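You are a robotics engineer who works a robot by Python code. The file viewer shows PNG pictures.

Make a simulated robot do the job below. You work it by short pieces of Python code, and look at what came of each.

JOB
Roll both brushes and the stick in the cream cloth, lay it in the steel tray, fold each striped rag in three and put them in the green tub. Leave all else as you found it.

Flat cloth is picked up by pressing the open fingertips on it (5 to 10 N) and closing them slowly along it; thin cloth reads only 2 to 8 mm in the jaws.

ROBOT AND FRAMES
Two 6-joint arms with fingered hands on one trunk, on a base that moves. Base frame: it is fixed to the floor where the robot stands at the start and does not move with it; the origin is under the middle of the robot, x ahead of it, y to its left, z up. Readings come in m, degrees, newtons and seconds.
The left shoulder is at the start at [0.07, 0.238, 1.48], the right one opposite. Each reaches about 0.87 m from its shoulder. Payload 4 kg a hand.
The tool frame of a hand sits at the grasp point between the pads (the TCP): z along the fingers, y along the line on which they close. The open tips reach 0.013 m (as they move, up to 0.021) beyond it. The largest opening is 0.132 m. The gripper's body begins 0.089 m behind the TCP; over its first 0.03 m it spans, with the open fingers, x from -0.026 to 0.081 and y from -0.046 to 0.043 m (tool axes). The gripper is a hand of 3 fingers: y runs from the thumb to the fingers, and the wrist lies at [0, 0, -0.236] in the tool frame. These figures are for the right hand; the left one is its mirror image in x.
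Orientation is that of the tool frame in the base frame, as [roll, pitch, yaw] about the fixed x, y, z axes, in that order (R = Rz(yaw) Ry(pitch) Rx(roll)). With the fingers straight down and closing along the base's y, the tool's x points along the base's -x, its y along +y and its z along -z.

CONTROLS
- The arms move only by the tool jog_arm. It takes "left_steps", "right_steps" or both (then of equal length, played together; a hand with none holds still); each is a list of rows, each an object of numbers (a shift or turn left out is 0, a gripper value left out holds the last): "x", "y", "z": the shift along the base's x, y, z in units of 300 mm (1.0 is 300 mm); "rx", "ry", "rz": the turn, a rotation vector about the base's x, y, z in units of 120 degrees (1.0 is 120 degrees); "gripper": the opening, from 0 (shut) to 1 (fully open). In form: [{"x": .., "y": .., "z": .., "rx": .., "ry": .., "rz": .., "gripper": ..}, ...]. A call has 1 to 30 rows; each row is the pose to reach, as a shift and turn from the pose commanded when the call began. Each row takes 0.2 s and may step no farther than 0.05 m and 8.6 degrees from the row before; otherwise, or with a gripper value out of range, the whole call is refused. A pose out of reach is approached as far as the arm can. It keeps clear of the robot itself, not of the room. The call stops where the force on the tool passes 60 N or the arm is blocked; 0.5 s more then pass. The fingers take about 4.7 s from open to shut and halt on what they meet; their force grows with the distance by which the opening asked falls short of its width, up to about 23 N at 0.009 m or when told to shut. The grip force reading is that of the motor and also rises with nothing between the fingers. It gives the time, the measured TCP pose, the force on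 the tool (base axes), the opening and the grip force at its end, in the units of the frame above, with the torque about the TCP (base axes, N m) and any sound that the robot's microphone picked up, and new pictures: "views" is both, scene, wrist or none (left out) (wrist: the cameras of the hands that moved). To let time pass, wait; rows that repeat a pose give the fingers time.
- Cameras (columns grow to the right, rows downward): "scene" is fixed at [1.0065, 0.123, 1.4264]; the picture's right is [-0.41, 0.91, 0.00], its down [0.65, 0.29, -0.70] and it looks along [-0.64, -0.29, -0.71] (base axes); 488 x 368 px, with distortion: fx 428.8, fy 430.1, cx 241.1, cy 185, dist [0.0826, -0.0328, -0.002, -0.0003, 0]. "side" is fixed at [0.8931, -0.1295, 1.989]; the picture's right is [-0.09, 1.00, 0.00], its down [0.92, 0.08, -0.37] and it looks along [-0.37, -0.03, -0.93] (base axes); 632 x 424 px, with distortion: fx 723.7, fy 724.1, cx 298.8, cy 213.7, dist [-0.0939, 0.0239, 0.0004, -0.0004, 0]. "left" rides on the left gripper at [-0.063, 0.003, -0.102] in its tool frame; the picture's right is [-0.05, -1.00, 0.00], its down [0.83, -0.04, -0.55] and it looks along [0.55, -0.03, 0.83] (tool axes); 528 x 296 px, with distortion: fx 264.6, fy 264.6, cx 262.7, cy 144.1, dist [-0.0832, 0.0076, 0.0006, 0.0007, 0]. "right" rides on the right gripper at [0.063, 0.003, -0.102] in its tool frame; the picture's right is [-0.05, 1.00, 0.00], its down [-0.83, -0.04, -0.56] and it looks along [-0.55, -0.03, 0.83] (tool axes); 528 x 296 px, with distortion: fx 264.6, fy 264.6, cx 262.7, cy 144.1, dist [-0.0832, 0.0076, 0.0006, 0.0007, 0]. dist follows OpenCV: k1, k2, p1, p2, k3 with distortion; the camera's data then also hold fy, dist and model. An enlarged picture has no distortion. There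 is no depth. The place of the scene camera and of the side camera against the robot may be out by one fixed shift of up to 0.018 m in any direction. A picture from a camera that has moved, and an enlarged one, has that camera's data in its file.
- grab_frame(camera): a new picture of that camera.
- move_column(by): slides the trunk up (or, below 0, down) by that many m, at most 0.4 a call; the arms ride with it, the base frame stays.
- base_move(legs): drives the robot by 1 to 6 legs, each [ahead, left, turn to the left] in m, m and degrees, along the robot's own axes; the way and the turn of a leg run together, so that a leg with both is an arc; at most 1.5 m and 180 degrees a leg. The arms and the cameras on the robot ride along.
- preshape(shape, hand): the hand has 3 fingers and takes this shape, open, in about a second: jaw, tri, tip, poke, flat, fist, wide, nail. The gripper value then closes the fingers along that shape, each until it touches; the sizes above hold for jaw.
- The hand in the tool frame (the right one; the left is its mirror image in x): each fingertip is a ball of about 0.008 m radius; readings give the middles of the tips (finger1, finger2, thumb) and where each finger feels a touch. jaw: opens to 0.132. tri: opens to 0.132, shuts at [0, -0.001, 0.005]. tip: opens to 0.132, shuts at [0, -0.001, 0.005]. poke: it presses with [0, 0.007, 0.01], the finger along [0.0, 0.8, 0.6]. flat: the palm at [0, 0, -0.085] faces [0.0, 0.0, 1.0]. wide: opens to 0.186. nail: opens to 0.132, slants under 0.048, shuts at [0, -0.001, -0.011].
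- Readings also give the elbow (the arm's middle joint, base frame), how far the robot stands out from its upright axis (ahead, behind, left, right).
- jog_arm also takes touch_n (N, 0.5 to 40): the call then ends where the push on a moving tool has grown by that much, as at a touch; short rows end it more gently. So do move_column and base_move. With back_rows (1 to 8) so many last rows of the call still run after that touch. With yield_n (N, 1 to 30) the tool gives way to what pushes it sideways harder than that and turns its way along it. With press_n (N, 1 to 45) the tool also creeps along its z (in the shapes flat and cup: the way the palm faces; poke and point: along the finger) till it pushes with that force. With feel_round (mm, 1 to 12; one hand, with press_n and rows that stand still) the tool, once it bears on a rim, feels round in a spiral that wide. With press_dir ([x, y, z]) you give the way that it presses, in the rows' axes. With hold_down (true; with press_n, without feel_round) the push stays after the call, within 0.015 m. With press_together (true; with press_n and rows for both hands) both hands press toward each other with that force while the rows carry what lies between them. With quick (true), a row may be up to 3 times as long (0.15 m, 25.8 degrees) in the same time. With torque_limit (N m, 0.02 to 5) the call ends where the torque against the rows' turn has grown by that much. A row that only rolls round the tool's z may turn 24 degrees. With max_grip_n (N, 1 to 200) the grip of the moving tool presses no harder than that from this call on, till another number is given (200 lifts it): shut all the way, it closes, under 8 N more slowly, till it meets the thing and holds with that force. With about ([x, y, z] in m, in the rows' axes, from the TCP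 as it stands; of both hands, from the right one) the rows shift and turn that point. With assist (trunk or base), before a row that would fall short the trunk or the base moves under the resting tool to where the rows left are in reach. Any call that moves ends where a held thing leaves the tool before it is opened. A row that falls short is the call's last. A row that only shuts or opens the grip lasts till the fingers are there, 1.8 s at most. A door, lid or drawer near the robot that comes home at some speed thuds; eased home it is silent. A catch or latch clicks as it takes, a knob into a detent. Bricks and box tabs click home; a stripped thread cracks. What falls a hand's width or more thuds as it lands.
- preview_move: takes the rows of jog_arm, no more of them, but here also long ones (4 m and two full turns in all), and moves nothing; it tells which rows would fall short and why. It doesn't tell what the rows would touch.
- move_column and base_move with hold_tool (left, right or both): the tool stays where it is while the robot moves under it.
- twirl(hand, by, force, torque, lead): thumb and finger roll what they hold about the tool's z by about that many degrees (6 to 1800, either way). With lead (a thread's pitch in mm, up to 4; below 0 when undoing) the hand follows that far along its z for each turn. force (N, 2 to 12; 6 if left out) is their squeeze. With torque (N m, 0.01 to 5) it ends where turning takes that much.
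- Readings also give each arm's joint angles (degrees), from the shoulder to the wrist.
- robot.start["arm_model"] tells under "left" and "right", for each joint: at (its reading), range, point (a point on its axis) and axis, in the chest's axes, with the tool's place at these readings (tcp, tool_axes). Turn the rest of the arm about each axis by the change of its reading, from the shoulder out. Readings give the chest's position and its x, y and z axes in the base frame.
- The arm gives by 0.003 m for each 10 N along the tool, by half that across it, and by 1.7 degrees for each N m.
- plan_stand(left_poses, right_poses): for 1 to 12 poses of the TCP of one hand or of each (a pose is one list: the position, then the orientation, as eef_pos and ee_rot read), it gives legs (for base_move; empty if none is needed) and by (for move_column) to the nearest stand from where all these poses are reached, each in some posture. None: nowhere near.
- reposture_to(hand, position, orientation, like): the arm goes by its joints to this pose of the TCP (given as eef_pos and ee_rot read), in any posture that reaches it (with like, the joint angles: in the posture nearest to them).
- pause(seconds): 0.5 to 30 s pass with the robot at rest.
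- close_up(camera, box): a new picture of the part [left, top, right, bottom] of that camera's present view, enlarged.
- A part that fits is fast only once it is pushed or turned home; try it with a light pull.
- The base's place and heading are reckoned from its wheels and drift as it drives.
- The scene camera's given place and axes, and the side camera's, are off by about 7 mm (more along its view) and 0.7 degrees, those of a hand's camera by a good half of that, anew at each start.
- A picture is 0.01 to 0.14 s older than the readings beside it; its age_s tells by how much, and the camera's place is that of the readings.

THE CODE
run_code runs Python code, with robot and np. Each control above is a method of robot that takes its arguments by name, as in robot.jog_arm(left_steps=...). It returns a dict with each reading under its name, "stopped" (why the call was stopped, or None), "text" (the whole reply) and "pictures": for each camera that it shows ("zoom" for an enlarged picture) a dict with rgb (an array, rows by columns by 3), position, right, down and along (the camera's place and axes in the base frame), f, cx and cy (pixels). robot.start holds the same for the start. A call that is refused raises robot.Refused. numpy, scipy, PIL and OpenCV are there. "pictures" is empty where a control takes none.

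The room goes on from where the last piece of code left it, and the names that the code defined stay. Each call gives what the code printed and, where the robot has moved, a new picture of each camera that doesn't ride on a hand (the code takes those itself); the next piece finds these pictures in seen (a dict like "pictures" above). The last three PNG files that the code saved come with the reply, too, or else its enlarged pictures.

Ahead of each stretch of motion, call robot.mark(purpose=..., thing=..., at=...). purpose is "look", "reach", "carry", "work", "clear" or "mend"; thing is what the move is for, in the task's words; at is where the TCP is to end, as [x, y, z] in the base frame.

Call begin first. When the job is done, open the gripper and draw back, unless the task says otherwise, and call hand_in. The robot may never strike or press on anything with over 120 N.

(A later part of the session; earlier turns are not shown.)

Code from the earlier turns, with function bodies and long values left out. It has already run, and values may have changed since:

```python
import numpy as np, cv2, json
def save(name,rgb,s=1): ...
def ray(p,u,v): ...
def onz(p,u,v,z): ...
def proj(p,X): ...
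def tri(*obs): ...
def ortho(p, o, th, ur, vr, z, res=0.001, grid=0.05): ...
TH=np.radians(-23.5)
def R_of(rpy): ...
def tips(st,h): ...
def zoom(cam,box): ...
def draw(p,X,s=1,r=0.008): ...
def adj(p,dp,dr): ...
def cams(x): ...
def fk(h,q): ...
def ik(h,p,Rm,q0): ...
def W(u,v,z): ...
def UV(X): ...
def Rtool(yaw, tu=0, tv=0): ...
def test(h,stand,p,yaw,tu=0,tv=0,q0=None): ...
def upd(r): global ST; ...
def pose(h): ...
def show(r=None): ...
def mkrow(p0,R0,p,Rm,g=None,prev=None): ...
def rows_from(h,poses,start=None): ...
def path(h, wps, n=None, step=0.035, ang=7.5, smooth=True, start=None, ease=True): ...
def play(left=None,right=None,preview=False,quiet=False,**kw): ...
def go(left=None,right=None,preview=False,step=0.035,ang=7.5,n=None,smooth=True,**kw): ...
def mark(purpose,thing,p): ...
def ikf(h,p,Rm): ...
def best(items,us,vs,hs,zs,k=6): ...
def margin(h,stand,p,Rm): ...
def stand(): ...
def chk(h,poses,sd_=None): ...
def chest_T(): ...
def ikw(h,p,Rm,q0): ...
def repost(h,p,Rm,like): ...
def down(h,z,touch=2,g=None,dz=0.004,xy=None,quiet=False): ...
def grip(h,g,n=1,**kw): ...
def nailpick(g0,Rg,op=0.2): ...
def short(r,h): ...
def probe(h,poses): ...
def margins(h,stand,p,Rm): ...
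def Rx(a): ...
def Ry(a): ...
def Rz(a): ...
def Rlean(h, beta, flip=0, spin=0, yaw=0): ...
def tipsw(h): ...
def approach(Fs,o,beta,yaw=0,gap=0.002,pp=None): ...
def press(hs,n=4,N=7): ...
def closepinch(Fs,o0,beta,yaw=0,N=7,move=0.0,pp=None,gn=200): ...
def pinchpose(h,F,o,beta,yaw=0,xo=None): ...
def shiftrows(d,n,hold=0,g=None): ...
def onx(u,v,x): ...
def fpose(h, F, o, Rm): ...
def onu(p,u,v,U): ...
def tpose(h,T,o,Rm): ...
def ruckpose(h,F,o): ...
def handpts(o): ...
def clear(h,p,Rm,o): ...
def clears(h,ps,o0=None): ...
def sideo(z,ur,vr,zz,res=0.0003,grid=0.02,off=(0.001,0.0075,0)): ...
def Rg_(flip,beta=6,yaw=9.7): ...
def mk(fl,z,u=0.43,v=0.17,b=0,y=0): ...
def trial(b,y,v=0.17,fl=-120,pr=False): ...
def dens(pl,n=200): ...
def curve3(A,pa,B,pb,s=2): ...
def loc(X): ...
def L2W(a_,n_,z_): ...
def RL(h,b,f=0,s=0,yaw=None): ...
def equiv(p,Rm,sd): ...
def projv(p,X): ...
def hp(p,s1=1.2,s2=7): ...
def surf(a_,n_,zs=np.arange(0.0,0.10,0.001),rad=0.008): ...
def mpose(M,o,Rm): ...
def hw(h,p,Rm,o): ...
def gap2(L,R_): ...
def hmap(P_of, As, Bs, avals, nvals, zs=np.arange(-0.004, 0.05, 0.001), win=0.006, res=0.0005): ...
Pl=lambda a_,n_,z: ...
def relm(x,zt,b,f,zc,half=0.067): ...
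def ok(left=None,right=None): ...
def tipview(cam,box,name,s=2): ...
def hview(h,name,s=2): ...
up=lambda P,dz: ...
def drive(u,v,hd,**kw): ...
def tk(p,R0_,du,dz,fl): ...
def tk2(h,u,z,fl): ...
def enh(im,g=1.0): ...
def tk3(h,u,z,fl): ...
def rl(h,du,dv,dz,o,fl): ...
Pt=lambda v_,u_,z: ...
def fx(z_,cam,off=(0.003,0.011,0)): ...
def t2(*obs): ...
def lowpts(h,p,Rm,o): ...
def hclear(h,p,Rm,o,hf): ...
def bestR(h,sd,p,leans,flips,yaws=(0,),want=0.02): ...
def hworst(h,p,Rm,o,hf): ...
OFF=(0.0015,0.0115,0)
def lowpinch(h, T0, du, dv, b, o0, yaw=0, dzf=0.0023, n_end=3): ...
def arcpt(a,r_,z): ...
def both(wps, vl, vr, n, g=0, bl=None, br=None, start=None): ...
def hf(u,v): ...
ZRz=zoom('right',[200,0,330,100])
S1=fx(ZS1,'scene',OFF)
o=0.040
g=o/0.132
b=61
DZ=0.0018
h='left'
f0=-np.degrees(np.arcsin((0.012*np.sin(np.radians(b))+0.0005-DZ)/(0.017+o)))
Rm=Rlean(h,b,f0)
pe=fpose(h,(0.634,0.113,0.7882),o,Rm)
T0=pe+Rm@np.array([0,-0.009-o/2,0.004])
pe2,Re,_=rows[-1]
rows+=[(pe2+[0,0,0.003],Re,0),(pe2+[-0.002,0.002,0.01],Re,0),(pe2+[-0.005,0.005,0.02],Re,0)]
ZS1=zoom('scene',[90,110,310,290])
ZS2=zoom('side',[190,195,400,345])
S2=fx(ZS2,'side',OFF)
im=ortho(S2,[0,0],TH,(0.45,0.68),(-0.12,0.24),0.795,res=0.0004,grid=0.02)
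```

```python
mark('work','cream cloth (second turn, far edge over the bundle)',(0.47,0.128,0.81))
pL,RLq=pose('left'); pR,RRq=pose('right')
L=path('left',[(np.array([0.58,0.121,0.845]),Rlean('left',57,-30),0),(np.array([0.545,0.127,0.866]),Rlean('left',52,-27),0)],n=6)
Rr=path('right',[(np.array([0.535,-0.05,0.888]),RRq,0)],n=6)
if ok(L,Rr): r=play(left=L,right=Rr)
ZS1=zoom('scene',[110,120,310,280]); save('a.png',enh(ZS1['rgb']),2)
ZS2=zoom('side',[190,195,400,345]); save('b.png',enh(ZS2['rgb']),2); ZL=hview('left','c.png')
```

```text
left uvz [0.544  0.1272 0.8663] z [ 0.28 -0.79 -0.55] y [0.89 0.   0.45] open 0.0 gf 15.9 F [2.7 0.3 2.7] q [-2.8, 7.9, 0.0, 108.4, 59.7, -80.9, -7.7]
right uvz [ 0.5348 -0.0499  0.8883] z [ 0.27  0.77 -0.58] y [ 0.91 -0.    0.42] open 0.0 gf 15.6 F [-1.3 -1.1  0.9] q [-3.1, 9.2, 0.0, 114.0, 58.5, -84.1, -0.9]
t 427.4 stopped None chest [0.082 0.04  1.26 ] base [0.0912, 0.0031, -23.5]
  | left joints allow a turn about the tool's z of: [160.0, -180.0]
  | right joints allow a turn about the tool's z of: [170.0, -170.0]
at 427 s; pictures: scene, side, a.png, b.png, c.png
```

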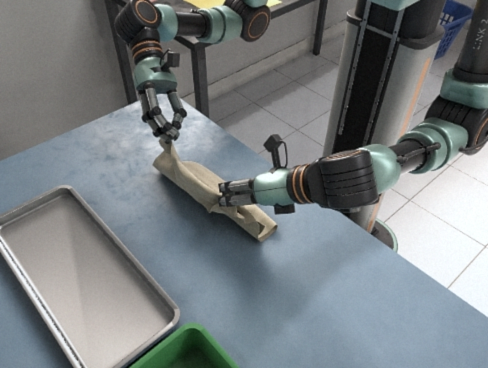

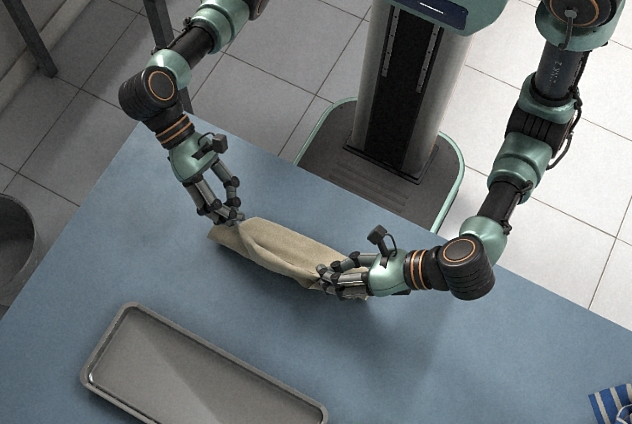

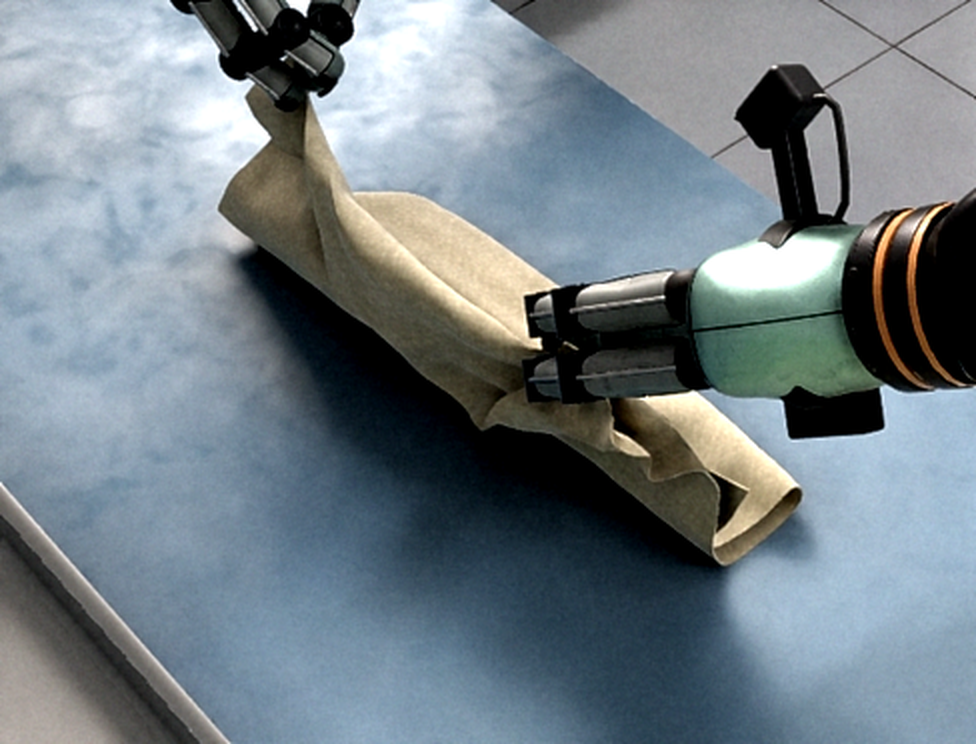

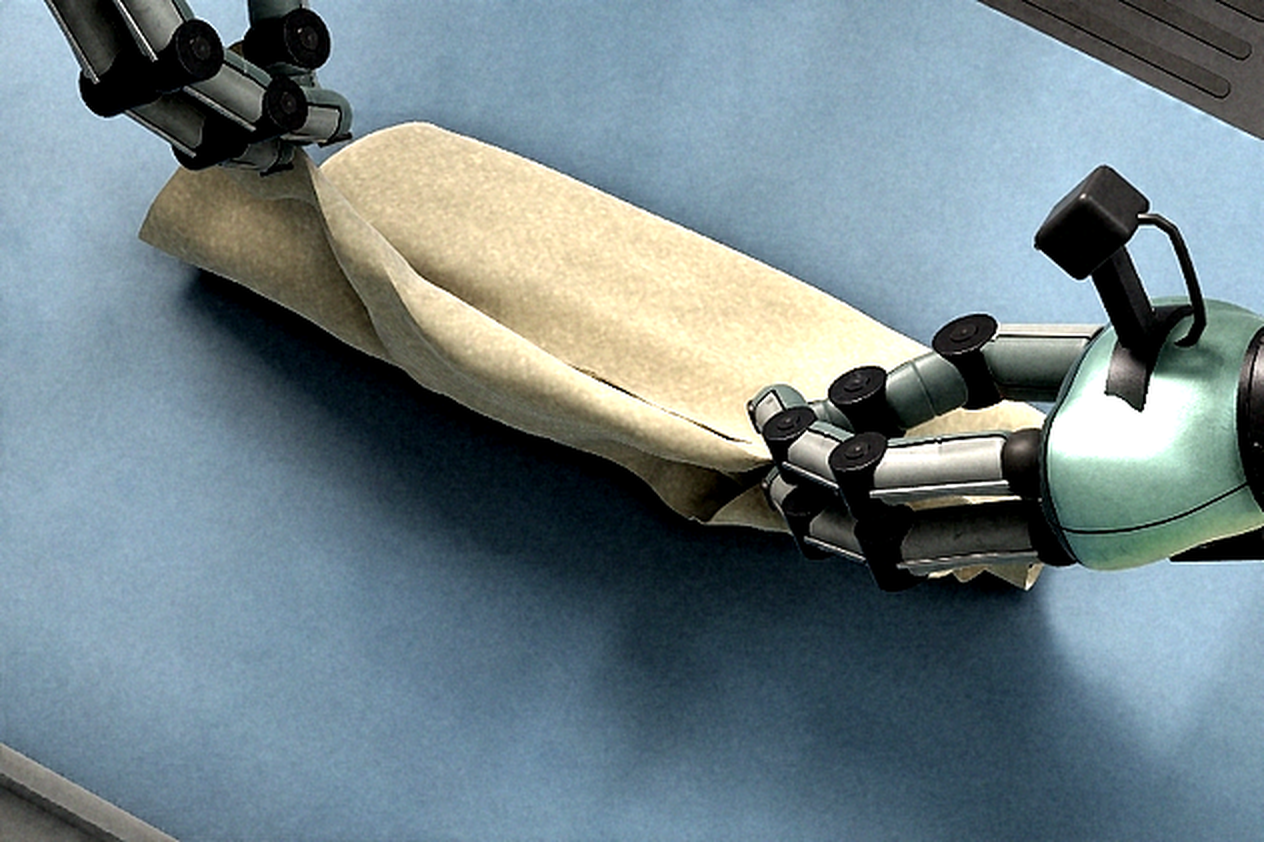

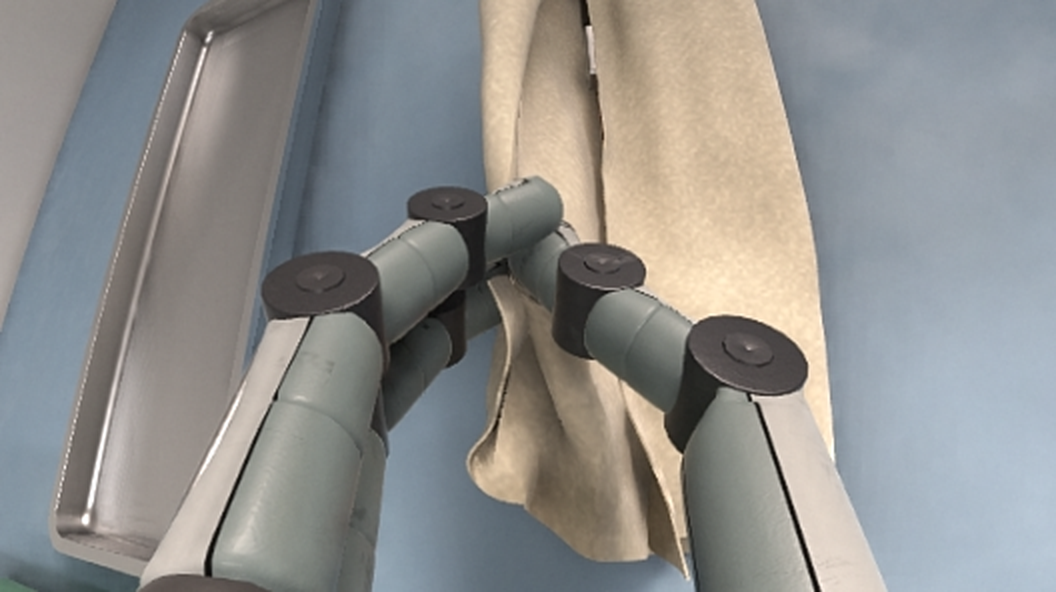

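```python
pL,RLq=pose('left'); pR,RRq=pose('right')
RbL=Rlean('left',50,-30); RbR=Rlean('right',48,-28)
L=path('left',[(np.array([0.51,0.137,0.858]),RbL,0),(np.array([0.48,0.141,0.835]),RbL,0),(np.array([0.466,0.142,0.81]),RbL,0)],n=8)
Rr=path('right',[(np.array([0.495,-0.052,0.873]),RbR,0),(np.array([0.46,-0.053,0.84]),RbR,0),(np.array([0.445,-0.053,0.808]),RbR,0)],n=8)
print(chk('left',L),chk('right',Rr),clears('left',L),clears('right',Rr))
if ok(L,Rr): r=play(left=L,right=Rr)
ZS1=zoom('scene',[130,120,330,280]); save('a.png',enh(ZS1['rgb']),2)
ZS2=zoom('side',[200,175,410,325]); save('b.png',enh(ZS2['rgb']),2); ZL=hview('left','c.png')
```

```text
(0.053, 'ring', 4) (0.041, 'ring', 3) [67, 64, 59, 51, 42, 31, 20, 12] [87, 81, 73, 62, 49, 35, 20, 11]
left uvz [0.4665 0.1416 0.8105] z [ 0.32 -0.77 -0.56] y [ 0.87 -0.    0.5 ] open 0.0 gf 16.3 F [2.5 0.2 4.1] q [-19.2, 11.3, 0.0, 112.9, 62.8, -70.0, -18.5]
right uvz [ 0.4456 -0.0535  0.8074] z [ 0.31  0.74 -0.59] y [0.88 0.   0.47] open 0.0 gf 3.3 F [-1.4 -1.   0.9] q [-23.1, 8.9, 0.0, 117.2, 57.4, -70.8, -15.7]
t 430.2 stopped None chest [0.081 0.04  1.26 ] base [0.0912, 0.0031, -23.5]
  | left joints allow a turn about the tool's z of: [150.0, -190.0]
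  | right joints allow a turn about the tool's z of: [180.0, -150.0]
at 430 s; pictures: scene, side, a.png, b.png, c.png
```

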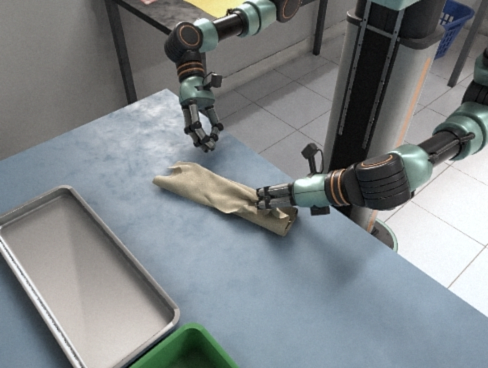

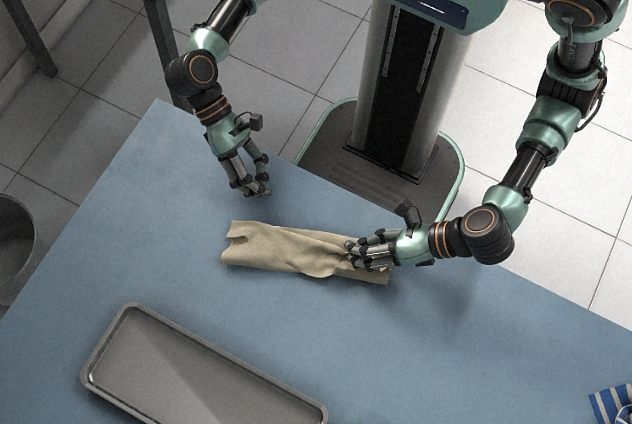

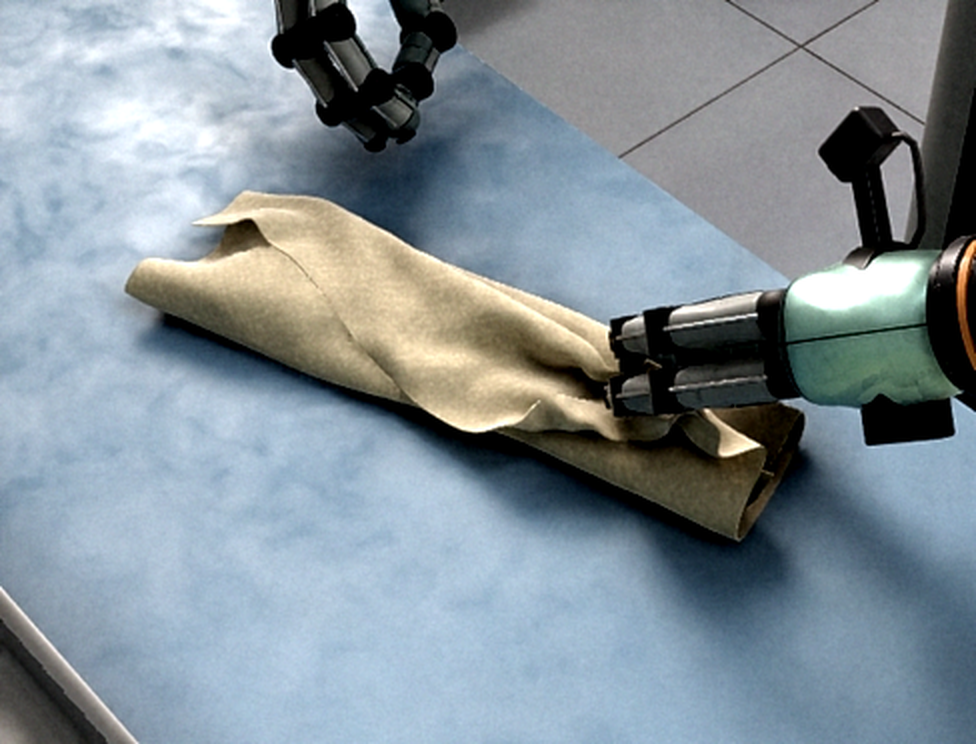

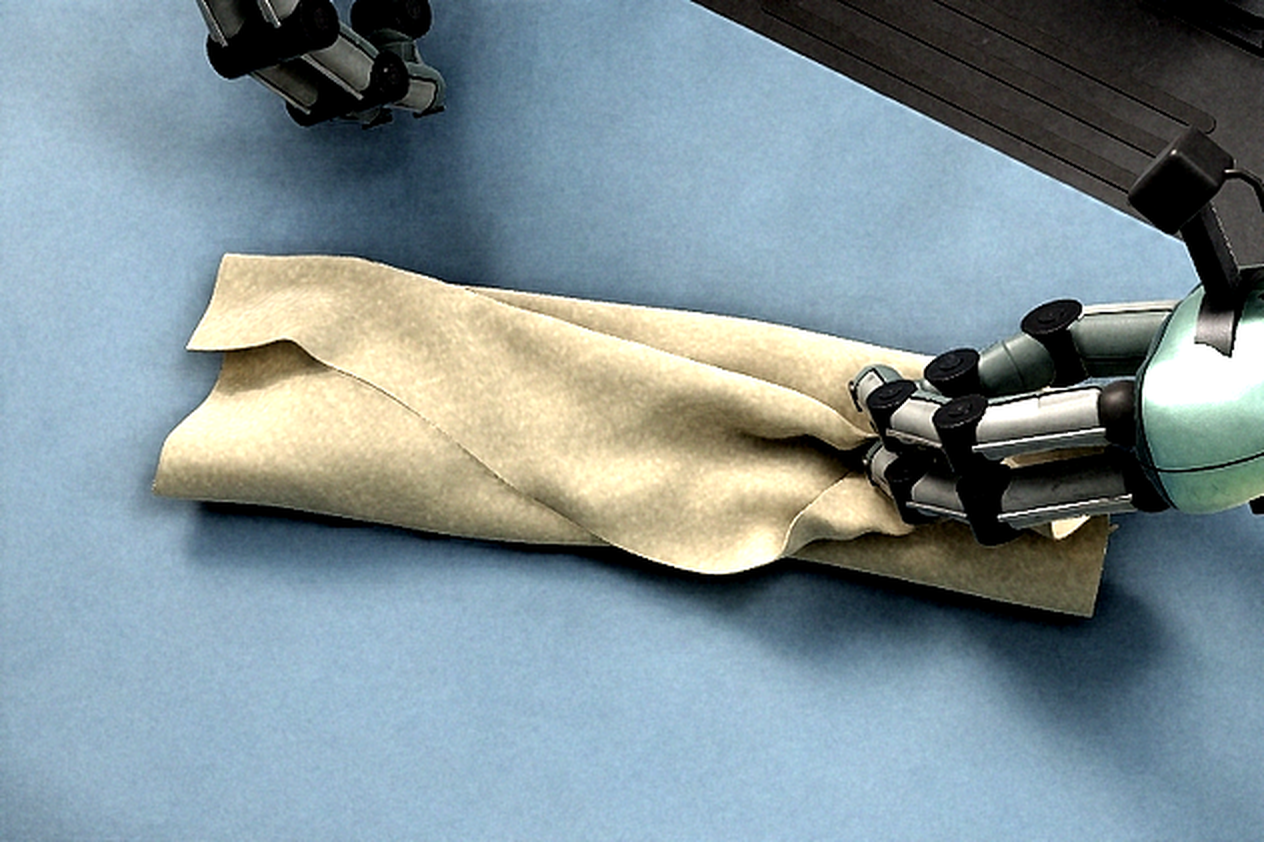

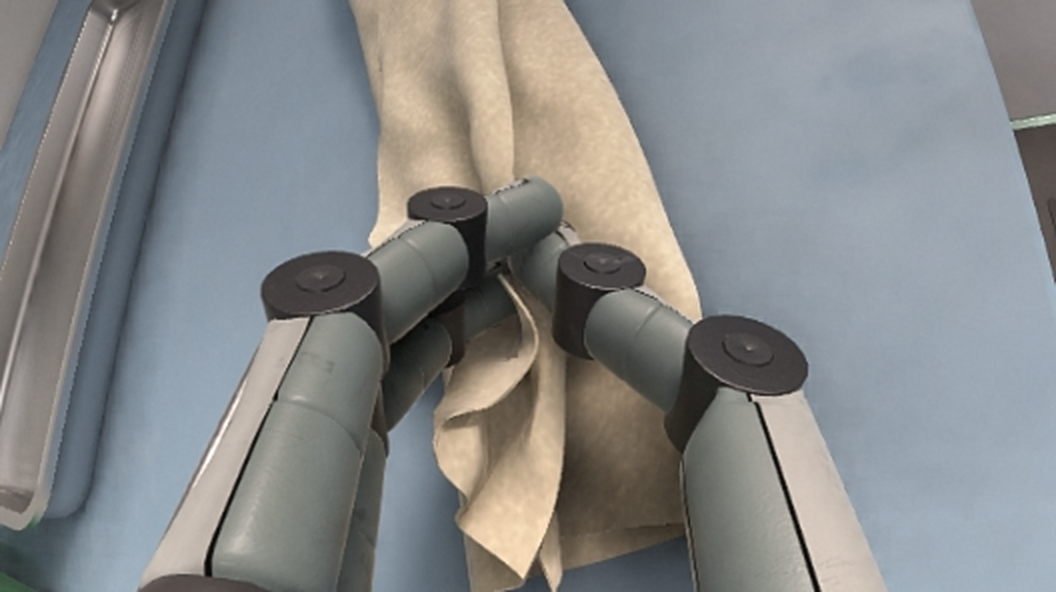

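```python
S1=fx(ZS1,'scene',OFF); S2=fx(ZS2,'side',OFF)
for nm,a,b in [('hem R corner',(192,225),(188,350)),('hem fold R',(243,191),(226,254)),('bump',(250,219),(290,340)),('overhang',(475,432),(720,573)),('F R',(126,290),(153,490)),('F L',(738,542),(1092,617)),('dog',(540,402),(845,475)),('cross F',(415,404),(610,546))]:
    print(nm,t2((S1,*a),(S2,*b)))
im=ortho(S2,[0,0],TH,(0.40,0.62),(-0.12,0.24),0.80,res=0.0004,grid=0.02); save('a.png',im,1)
ZR=hview('right','c.png')
z=zoom('scene',[140,145,220,205]); save('b.png',enh(z['rgb']),2)
```

```text
hem R corner (array([ 0.5488, -0.0649,  0.794 ]), array([0.0003, 0.0003]))
hem fold R (array([ 0.5147, -0.0723,  0.7892]), array([0.001, 0.001]))
bump (array([ 0.536 , -0.0344,  0.8109]), array([0.0007, 0.0007]))
overhang (array([0.5341, 0.1147, 0.7937]), array([0.0007, 0.0007]))
F R (array([ 0.5934, -0.0513,  0.7926]), array([0.0006, 0.0006]))
F L (array([0.4884, 0.2203, 0.7821]), array([0.0003, 0.0003]))
dog (array([0.5011, 0.1313, 0.8064]), array([0.0103, 0.0103]))
cross F (array([0.5393, 0.0803, 0.7856]), array([0.0004, 0.0004]))
at 430 s; pictures: a.png, c.png, b.png
```

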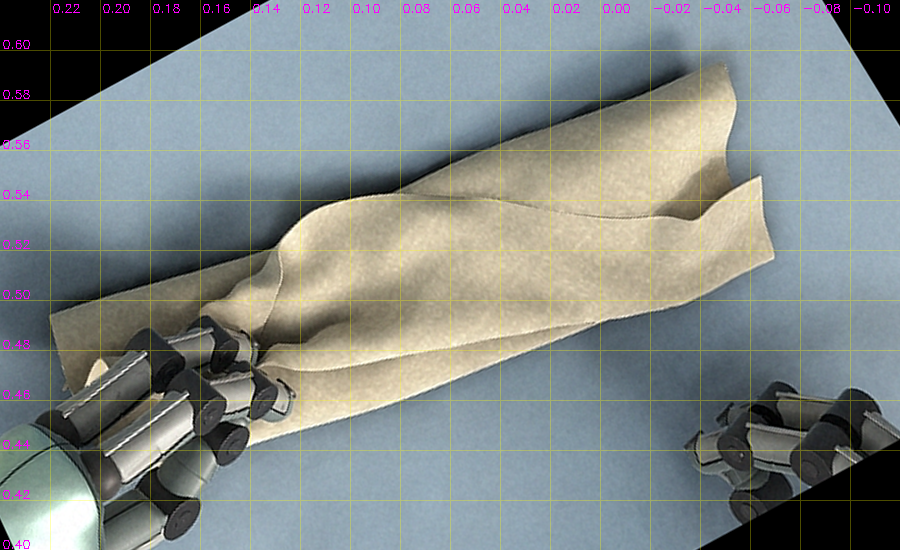

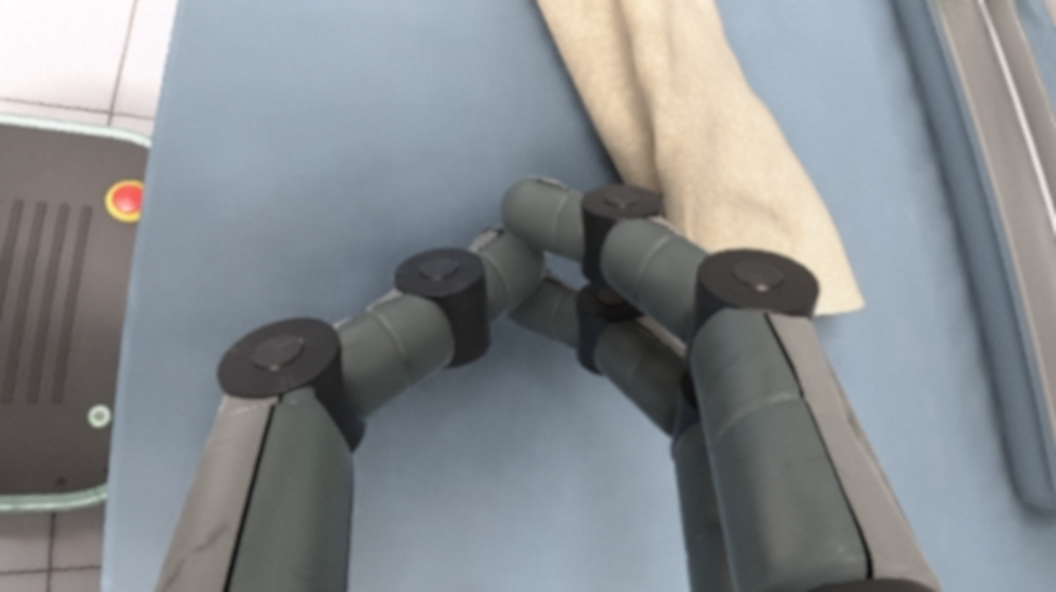

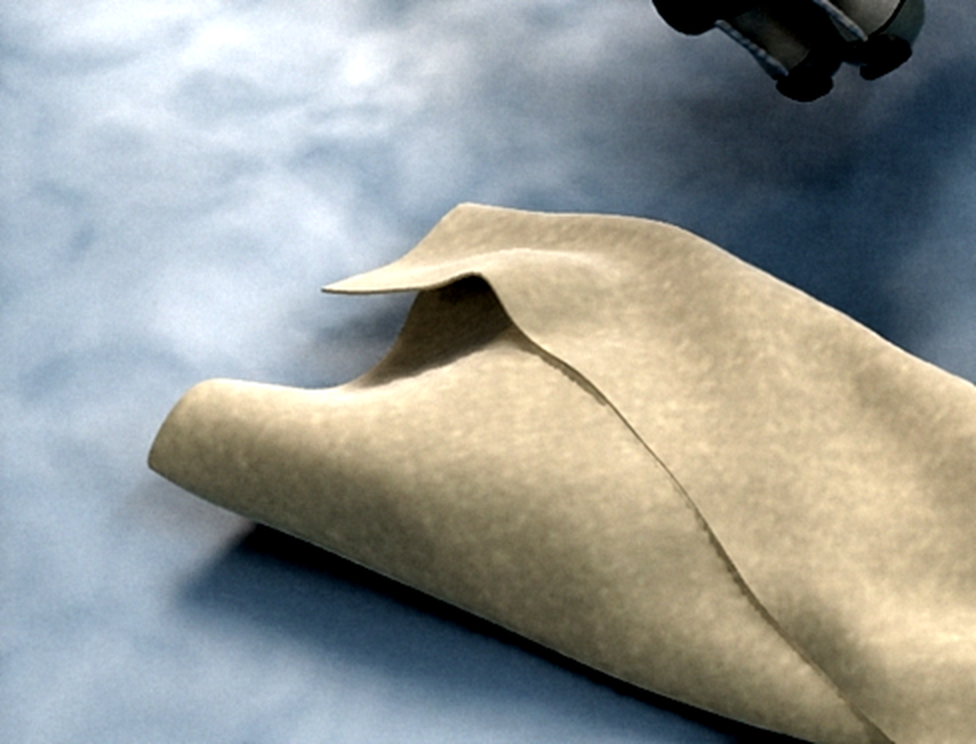

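```python
pL,RLq=pose('left'); pR,RRq=pose('right'); o=0.024; g=o/0.132
mark('mend','cream cloth (unfold its outer edge)',(0.535,0.125,0.84))
for h,p,y in (('left',(0.53,0.12,0.80),15),('right',(0.54,-0.056,0.80),10)):
    print(h,[(b,f,chk(h,[(np.array(p),Rz(y)@Rlean(h,b,f))])[:2]) for b,f in [(35,15),(40,15),(45,15),(40,25),(45,25),(50,20)]])
RmL=Rz(15)@Rlean('left',42,15); RmR=Rz(10)@Rlean('right',42,15)
L=[(pL+[0,0,0.0015*i],RLq,g) for i in range(1,5)]
L+=path('left',[(pL+[0,0.006,0.035],RLq,g),(np.array([0.535,0.13,0.85]),RmL,g)],n=9,start=L[-1][:2])
Rr=path('right',[(pR+[0.02,-0.01,0.035],RRq,g),(np.array([0.54,-0.065,0.84]),RmR,g)],n=13)
print(chk('left',L),chk('right',Rr))
if ok(L,Rr): r=play(left=L,right=Rr)
ZS1=zoom('scene',[140,140,310,270]); save('a.png',enh(ZS1['rgb']),2)
ZL=hview('left','b.png'); ZR=hview('right','c.png')
```

```text
left [(35, 15, (0.044, 'abd')), (40, 15, (0.062, 'abd')), (45, 15, (0.078, 'abd')), (40, 25, (0.046, 'wrist')), (45, 25, (0.061, 'wrist')), (50, 20, (0.085, 'wrist'))]
right [(35, 15, (0.004, 'wrist')), (40, 15, (0.012, 'wrist')), (45, 15, (0.019, 'wrist')), (40, 25, (-0.002, 'wrist')), (45, 25, (0.005, 'wrist')), (50, 20, (0.018, 'wrist'))]
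(0.047, 'ring', 5) (-0.006, 'wrist', 12)
right hand would fall short: row 13 (row 13: joint 5 at its end (1 is at the shoulder); short by 0.004 m and 2.0 degrees; the last pose is in reach with the trunk moved by 0.05 m; with assist the robot looks for a place from which the rows are in reach)
left fingertips at the last pose, as now bent (base frame): [[0.542, -0.107, 0.854], [0.546, -0.09, 0.835], [0.537, -0.097, 0.847]]
right fingerti
at 430 s; pictures: scene, side, a.png, b.png, c.png
```

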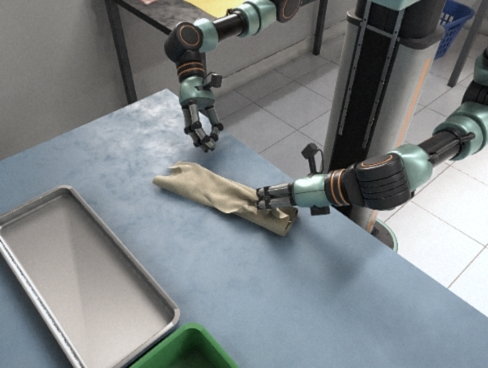

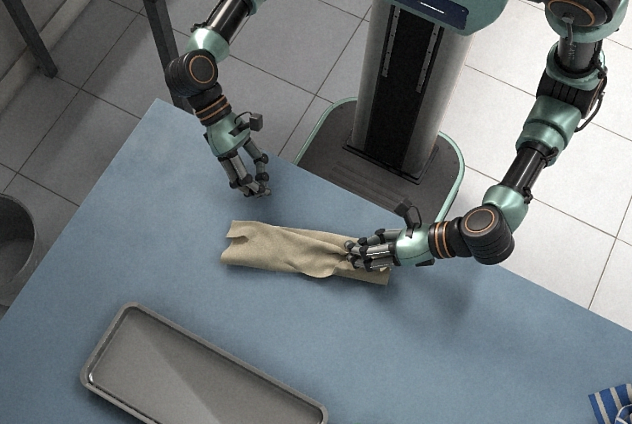

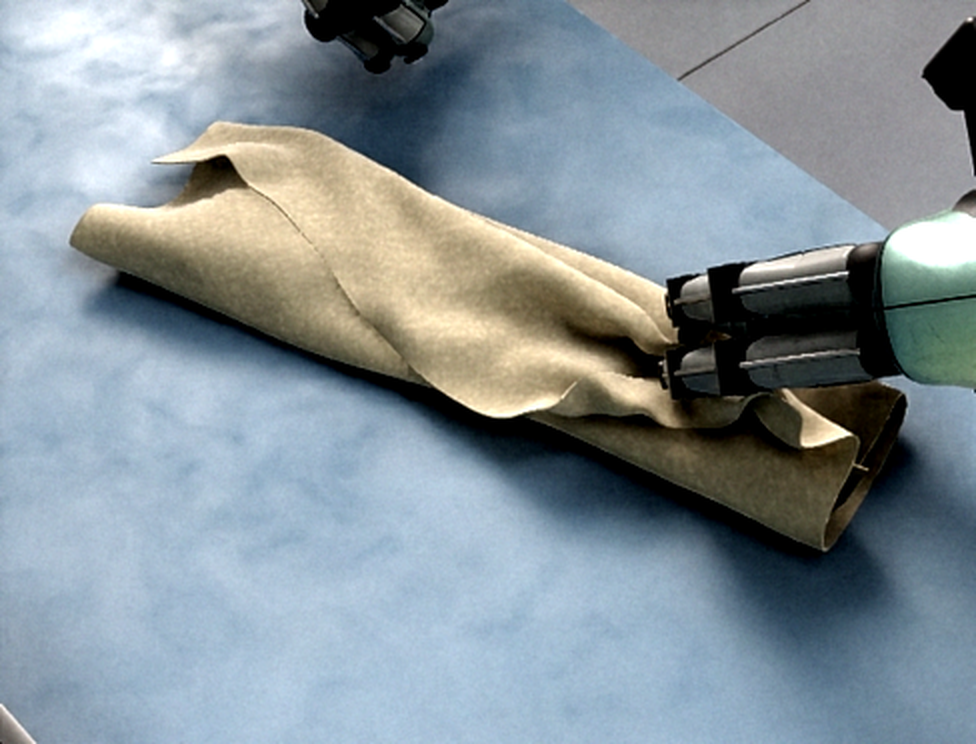

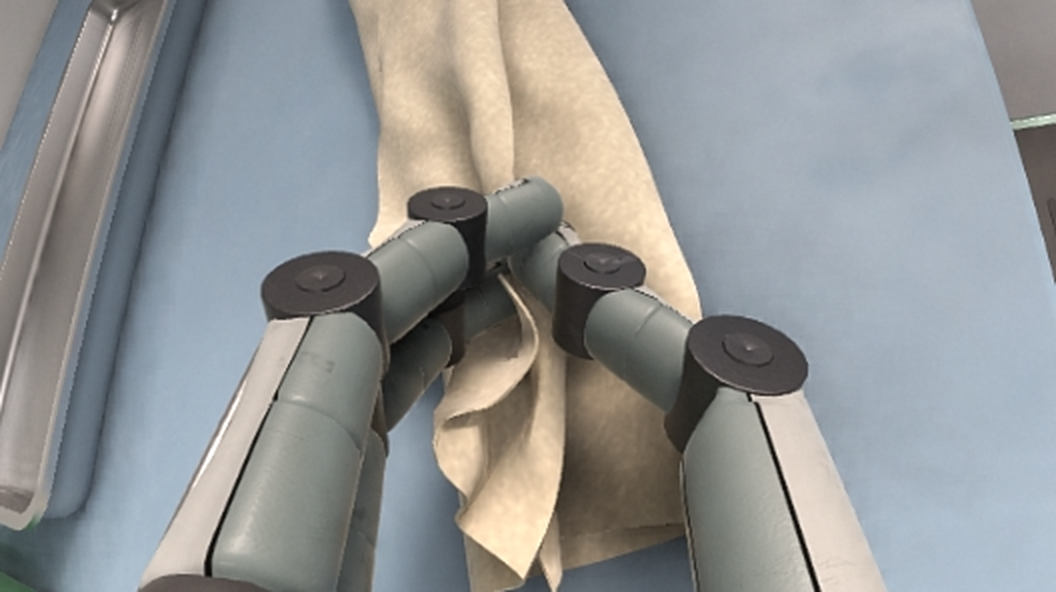

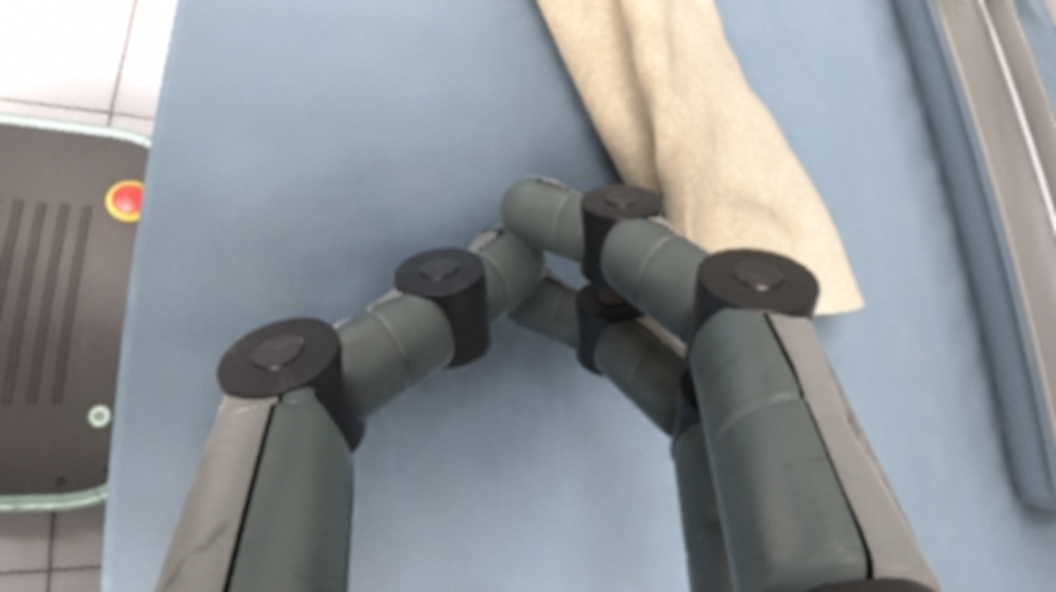

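```python
import inspect
show()
```

```text
left uvz [0.4665 0.1416 0.8105] z [ 0.32 -0.77 -0.56] y [ 0.87 -0.    0.5 ] open 0.0 gf 16.3 F [2.5 0.2 4.1] q [-19.2, 11.3, 0.0, 112.9, 62.8, -70.0, -18.5]
right uvz [ 0.4456 -0.0535  0.8074] z [ 0.31  0.74 -0.59] y [0.88 0.   0.47] open 0.0 gf 3.3 F [-1.4 -1.   0.9] q [-23.1, 8.9, 0.0, 117.2, 57.4, -70.8, -15.7]
t 430.2 stopped None chest [0.081 0.04  1.26 ] base [0.0912, 0.0031, -23.5]
at 430 s; pictures: none, as the robot has not moved
```

```python
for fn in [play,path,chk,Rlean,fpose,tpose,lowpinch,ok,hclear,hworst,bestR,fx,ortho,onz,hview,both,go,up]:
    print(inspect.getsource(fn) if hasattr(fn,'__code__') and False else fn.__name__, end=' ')
a=robot.grab_frame(camera='scene')['pictures']['scene']; b=robot.grab_frame(camera='side')['pictures']['side']
save('sc.png',a['rgb'],2); save('sd.png',b['rgb'],2)
```

```text
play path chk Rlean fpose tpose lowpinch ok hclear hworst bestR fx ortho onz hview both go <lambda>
at 430 s; pictures: sc.png, sd.png
```

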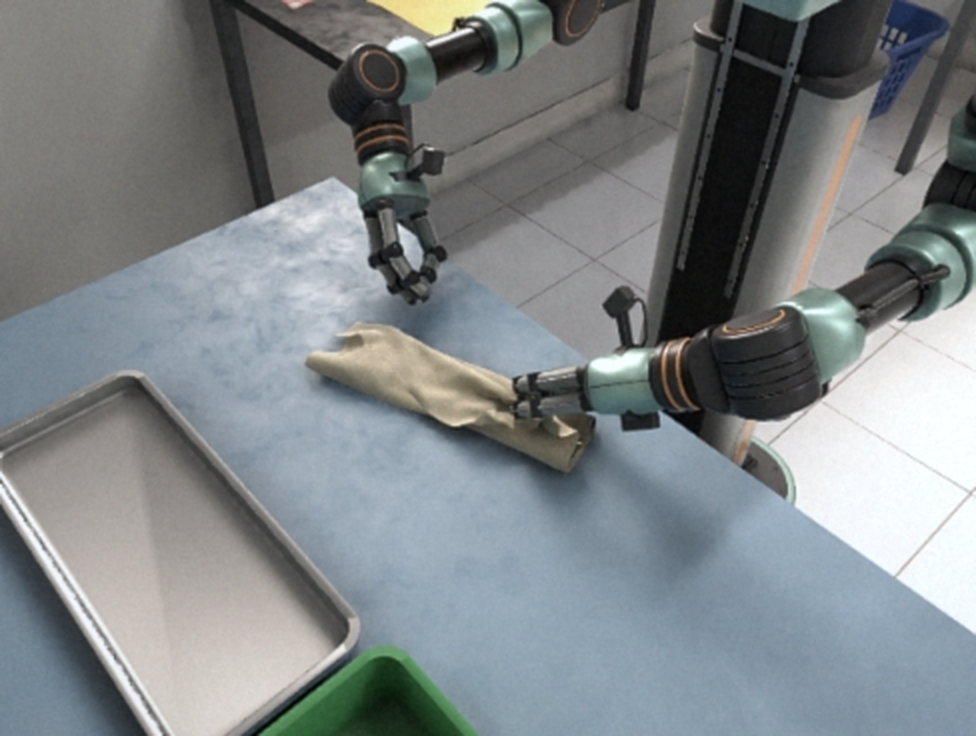

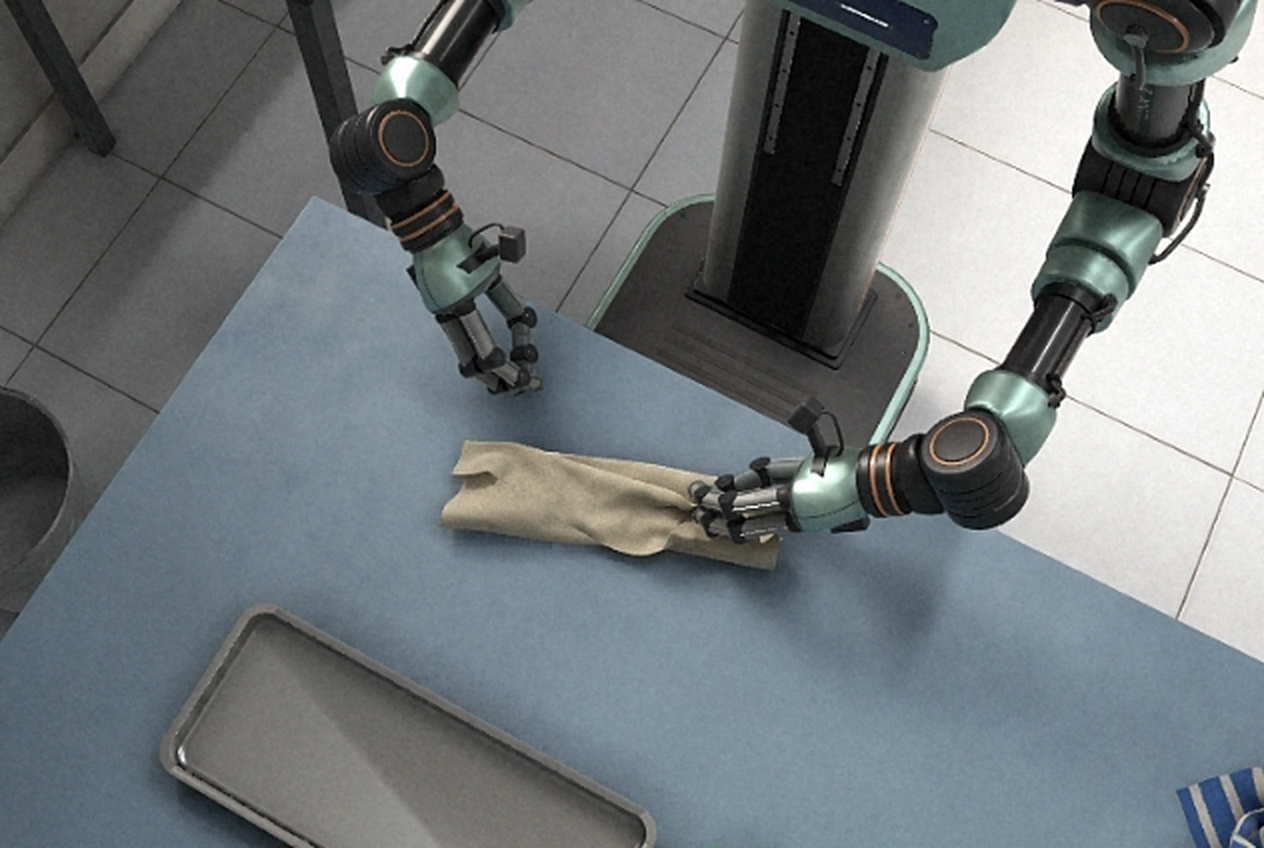

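```python
z1=zoom('side',[205,195,405,300]); save('z1.png',z1['rgb'],2)
z2=zoom('scene',[140,145,310,250]); save('z2.png',z2['rgb'],2)
hview('left','hl.png')
print(z1['rgb'].shape,z2['rgb'].shape)
```

```text
(421, 632, 3) (372, 488, 3)
at 430 s; pictures: z1.png, z2.png, hl.png
```

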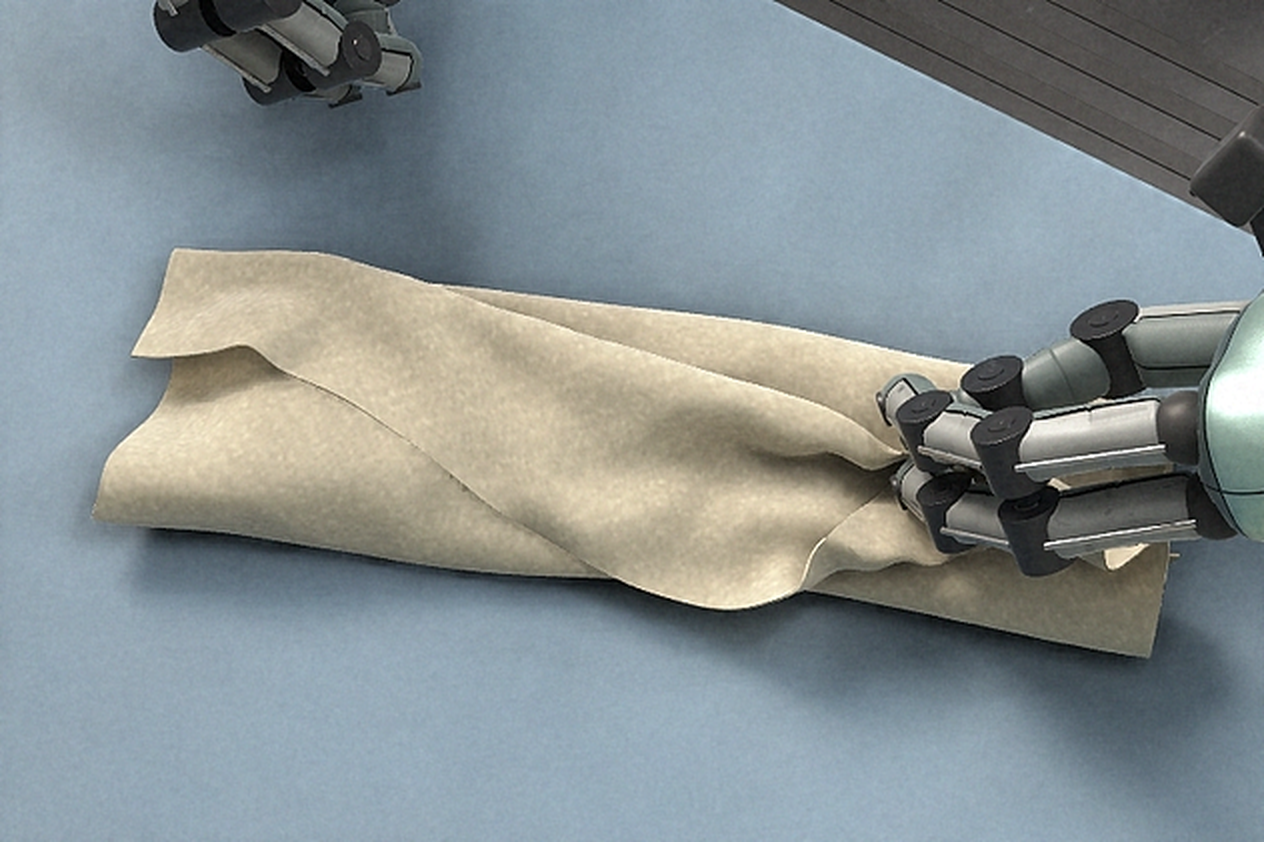

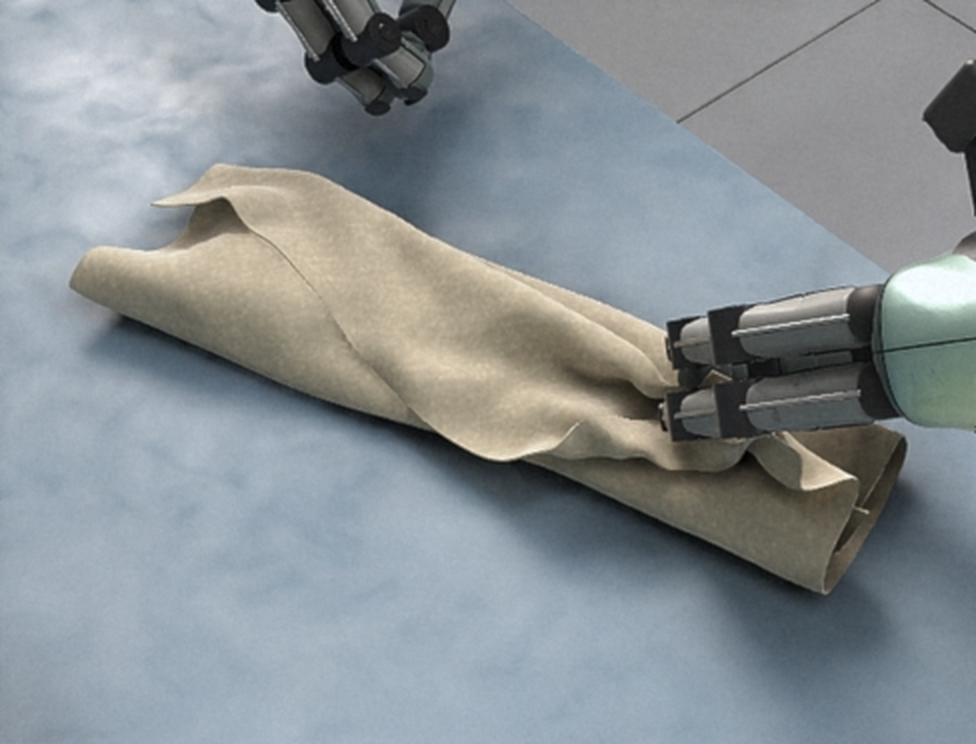

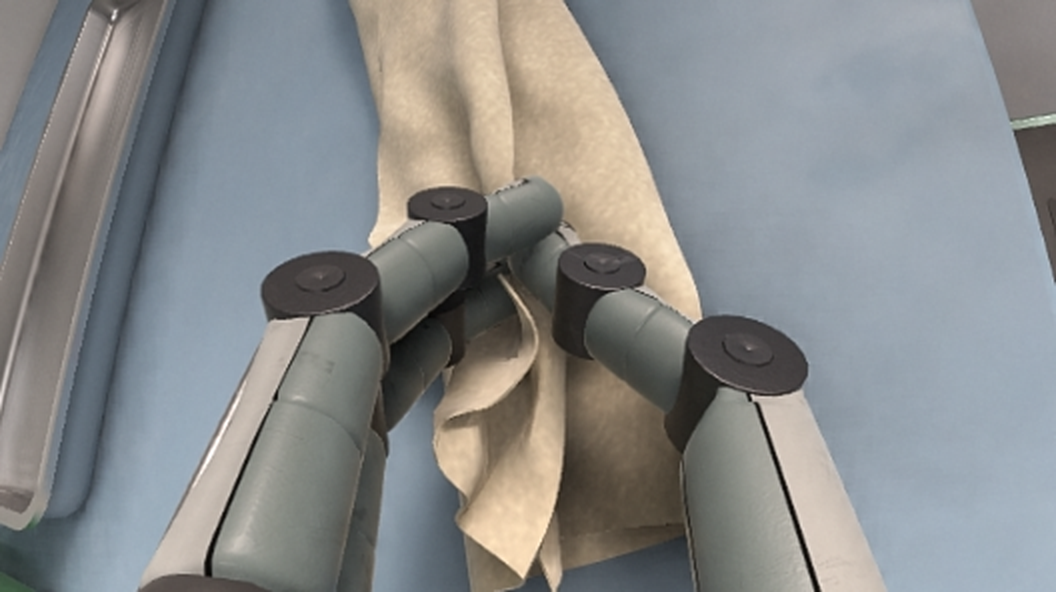

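```python
print(stand())
try:
    print(chk('right',[(np.array([0.545,-0.065,0.80]),Rlean('right',45,10))]))
except Exception as e: print('err',e)
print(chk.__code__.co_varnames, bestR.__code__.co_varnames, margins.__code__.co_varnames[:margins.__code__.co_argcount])
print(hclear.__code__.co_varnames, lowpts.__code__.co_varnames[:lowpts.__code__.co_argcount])
```

```text
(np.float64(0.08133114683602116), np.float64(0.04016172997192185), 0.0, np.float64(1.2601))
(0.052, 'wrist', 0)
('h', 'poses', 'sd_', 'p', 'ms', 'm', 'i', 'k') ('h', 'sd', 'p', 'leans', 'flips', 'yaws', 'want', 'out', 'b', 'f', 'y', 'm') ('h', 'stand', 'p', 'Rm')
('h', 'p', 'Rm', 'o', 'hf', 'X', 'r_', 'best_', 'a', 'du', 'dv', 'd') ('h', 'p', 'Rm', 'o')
at 430 s; pictures: none, as the robot has not moved
```

```python
sd=stand()
for z in (1.26,1.31,1.36):
    s_=(sd[0],sd[1],0.0,z)
    print('trunk',z)
    for h,p in (('right',[0.545,-0.06,0.795]),('right',[0.43,-0.06,0.81]),('left',[0.525,0.125,0.795]),('left',[0.41,0.13,0.81])):
        row=[]
        for b in (40,45,50,55):
            for f in (0,10,20):
                m=chk(h,[(np.array(p),Rz(10)@Rlean(h,b,f))],s_)
                row.append('%d/%d:%.0f%s'%(b,f,m[0]*1000,m[1][0]))
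        print(h,p,' '.join(row))
```

```text
trunk 1.26
right [0.545, -0.06, 0.795] 40/0:47w 40/10:24w 40/20:8w 45/0:53w 45/10:31w 45/20:15w 50/0:58w 50/10:38w 50/20:21w 55/0:62w 55/10:43w 55/20:27w
right [0.43, -0.06, 0.81] 40/0:32w 40/10:2w 40/20:-23w 45/0:44w 45/10:14w 45/20:-10w 50/0:54w 50/10:26w 50/20:2w 55/0:62w 55/10:36w 55/20:13w
left [0.525, 0.125, 0.795] 40/0:55a 40/10:64a 40/20:44w 45/0:76a 45/10:78w 45/20:58w 50/0:92a 50/10:92w 50/20:72w 55/0:106a 55/10:104w 55/20:84w
left [0.41, 0.13, 0.81] 40/0:38r 40/10:49r 40/20:32w 45/0:42r 45/10:53r 45/20:53w 50/0:47r 50/10:57r 50/20:71r 55/0:53r 55/10:62r 55/20:75r
trunk 1.31
right [0.545, -0.06, 0.795] 40/0:74w 40/10:53w 40/20:35f 45/0:78w 45/10:55f 45/20:29f 50/0:67f 50/10:46f 50/20:22f 55/0:53f 55/10:35f 55/20:14f
right [0.43, -0.06, 0.81] 40/0:58w 40/10:28w 40/20:4w 45/0:66w 45/10:37w 45/20:13w 50/0:72w 50/10:45w 50/20:22w 55/0:76w 55/10:52w 55/20:30w
left [0.525, 0.125, 0.795] 40/0:57a 40/10:63a 40/20:69a 45/0:74a 45/10:79a 45/20:82w 50/0:88a 50/10:91a 50/20:85f 55/0:100a 55/10:99f 55/20:79f
left [0.41, 0.13, 0.81] 40/0:57a 40/10:68a 40/20:57w 45/0:64r 45/10:77r 45/20:74w 50/0:71r 50/10:84r 50/20:89w 55/0:80r 55/10:92r 55/20:103w
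trunk 1.36
right [0.545, -0.06, 0.795] 40/0:58f 40/10:33f 40/20:5f 45/0:46f 45/10:24f 45/20:-2f 50/0:33f 50/10:13f 50/20:-10f 55/0:19f 55/10:2f 55/20:-19f
right [0.43, -0.06, 0.81] 40/0:78a 40/10:56w 40/20:32w 45/0:89w 45/10:62w 45/20:39w 50/0:91w 50/10:66w 50/20:45w 55/0:92w 55/10:70w 55/20:50w
left [0.525, 0.125, 0.795] 40/0:58a 40/10:64a 40/20:59f 45/0:72a 45/10:77a 45/20:55f 50/0:85a 50/10:72f 50/20:50f 55/0:79f 55/10:62f 55/20:43f
left [0.41, 0.13, 0.81] 40/0:58a 40/10:67a 40/20:74a 45/0:79a 45/10:85a 45/20:90a 50/0:95a 50/10:99a 50/20:103a 55/0:109a 55/10:111a 55/20:113a
at 430 s; pictures: none, as the robot has not moved
```

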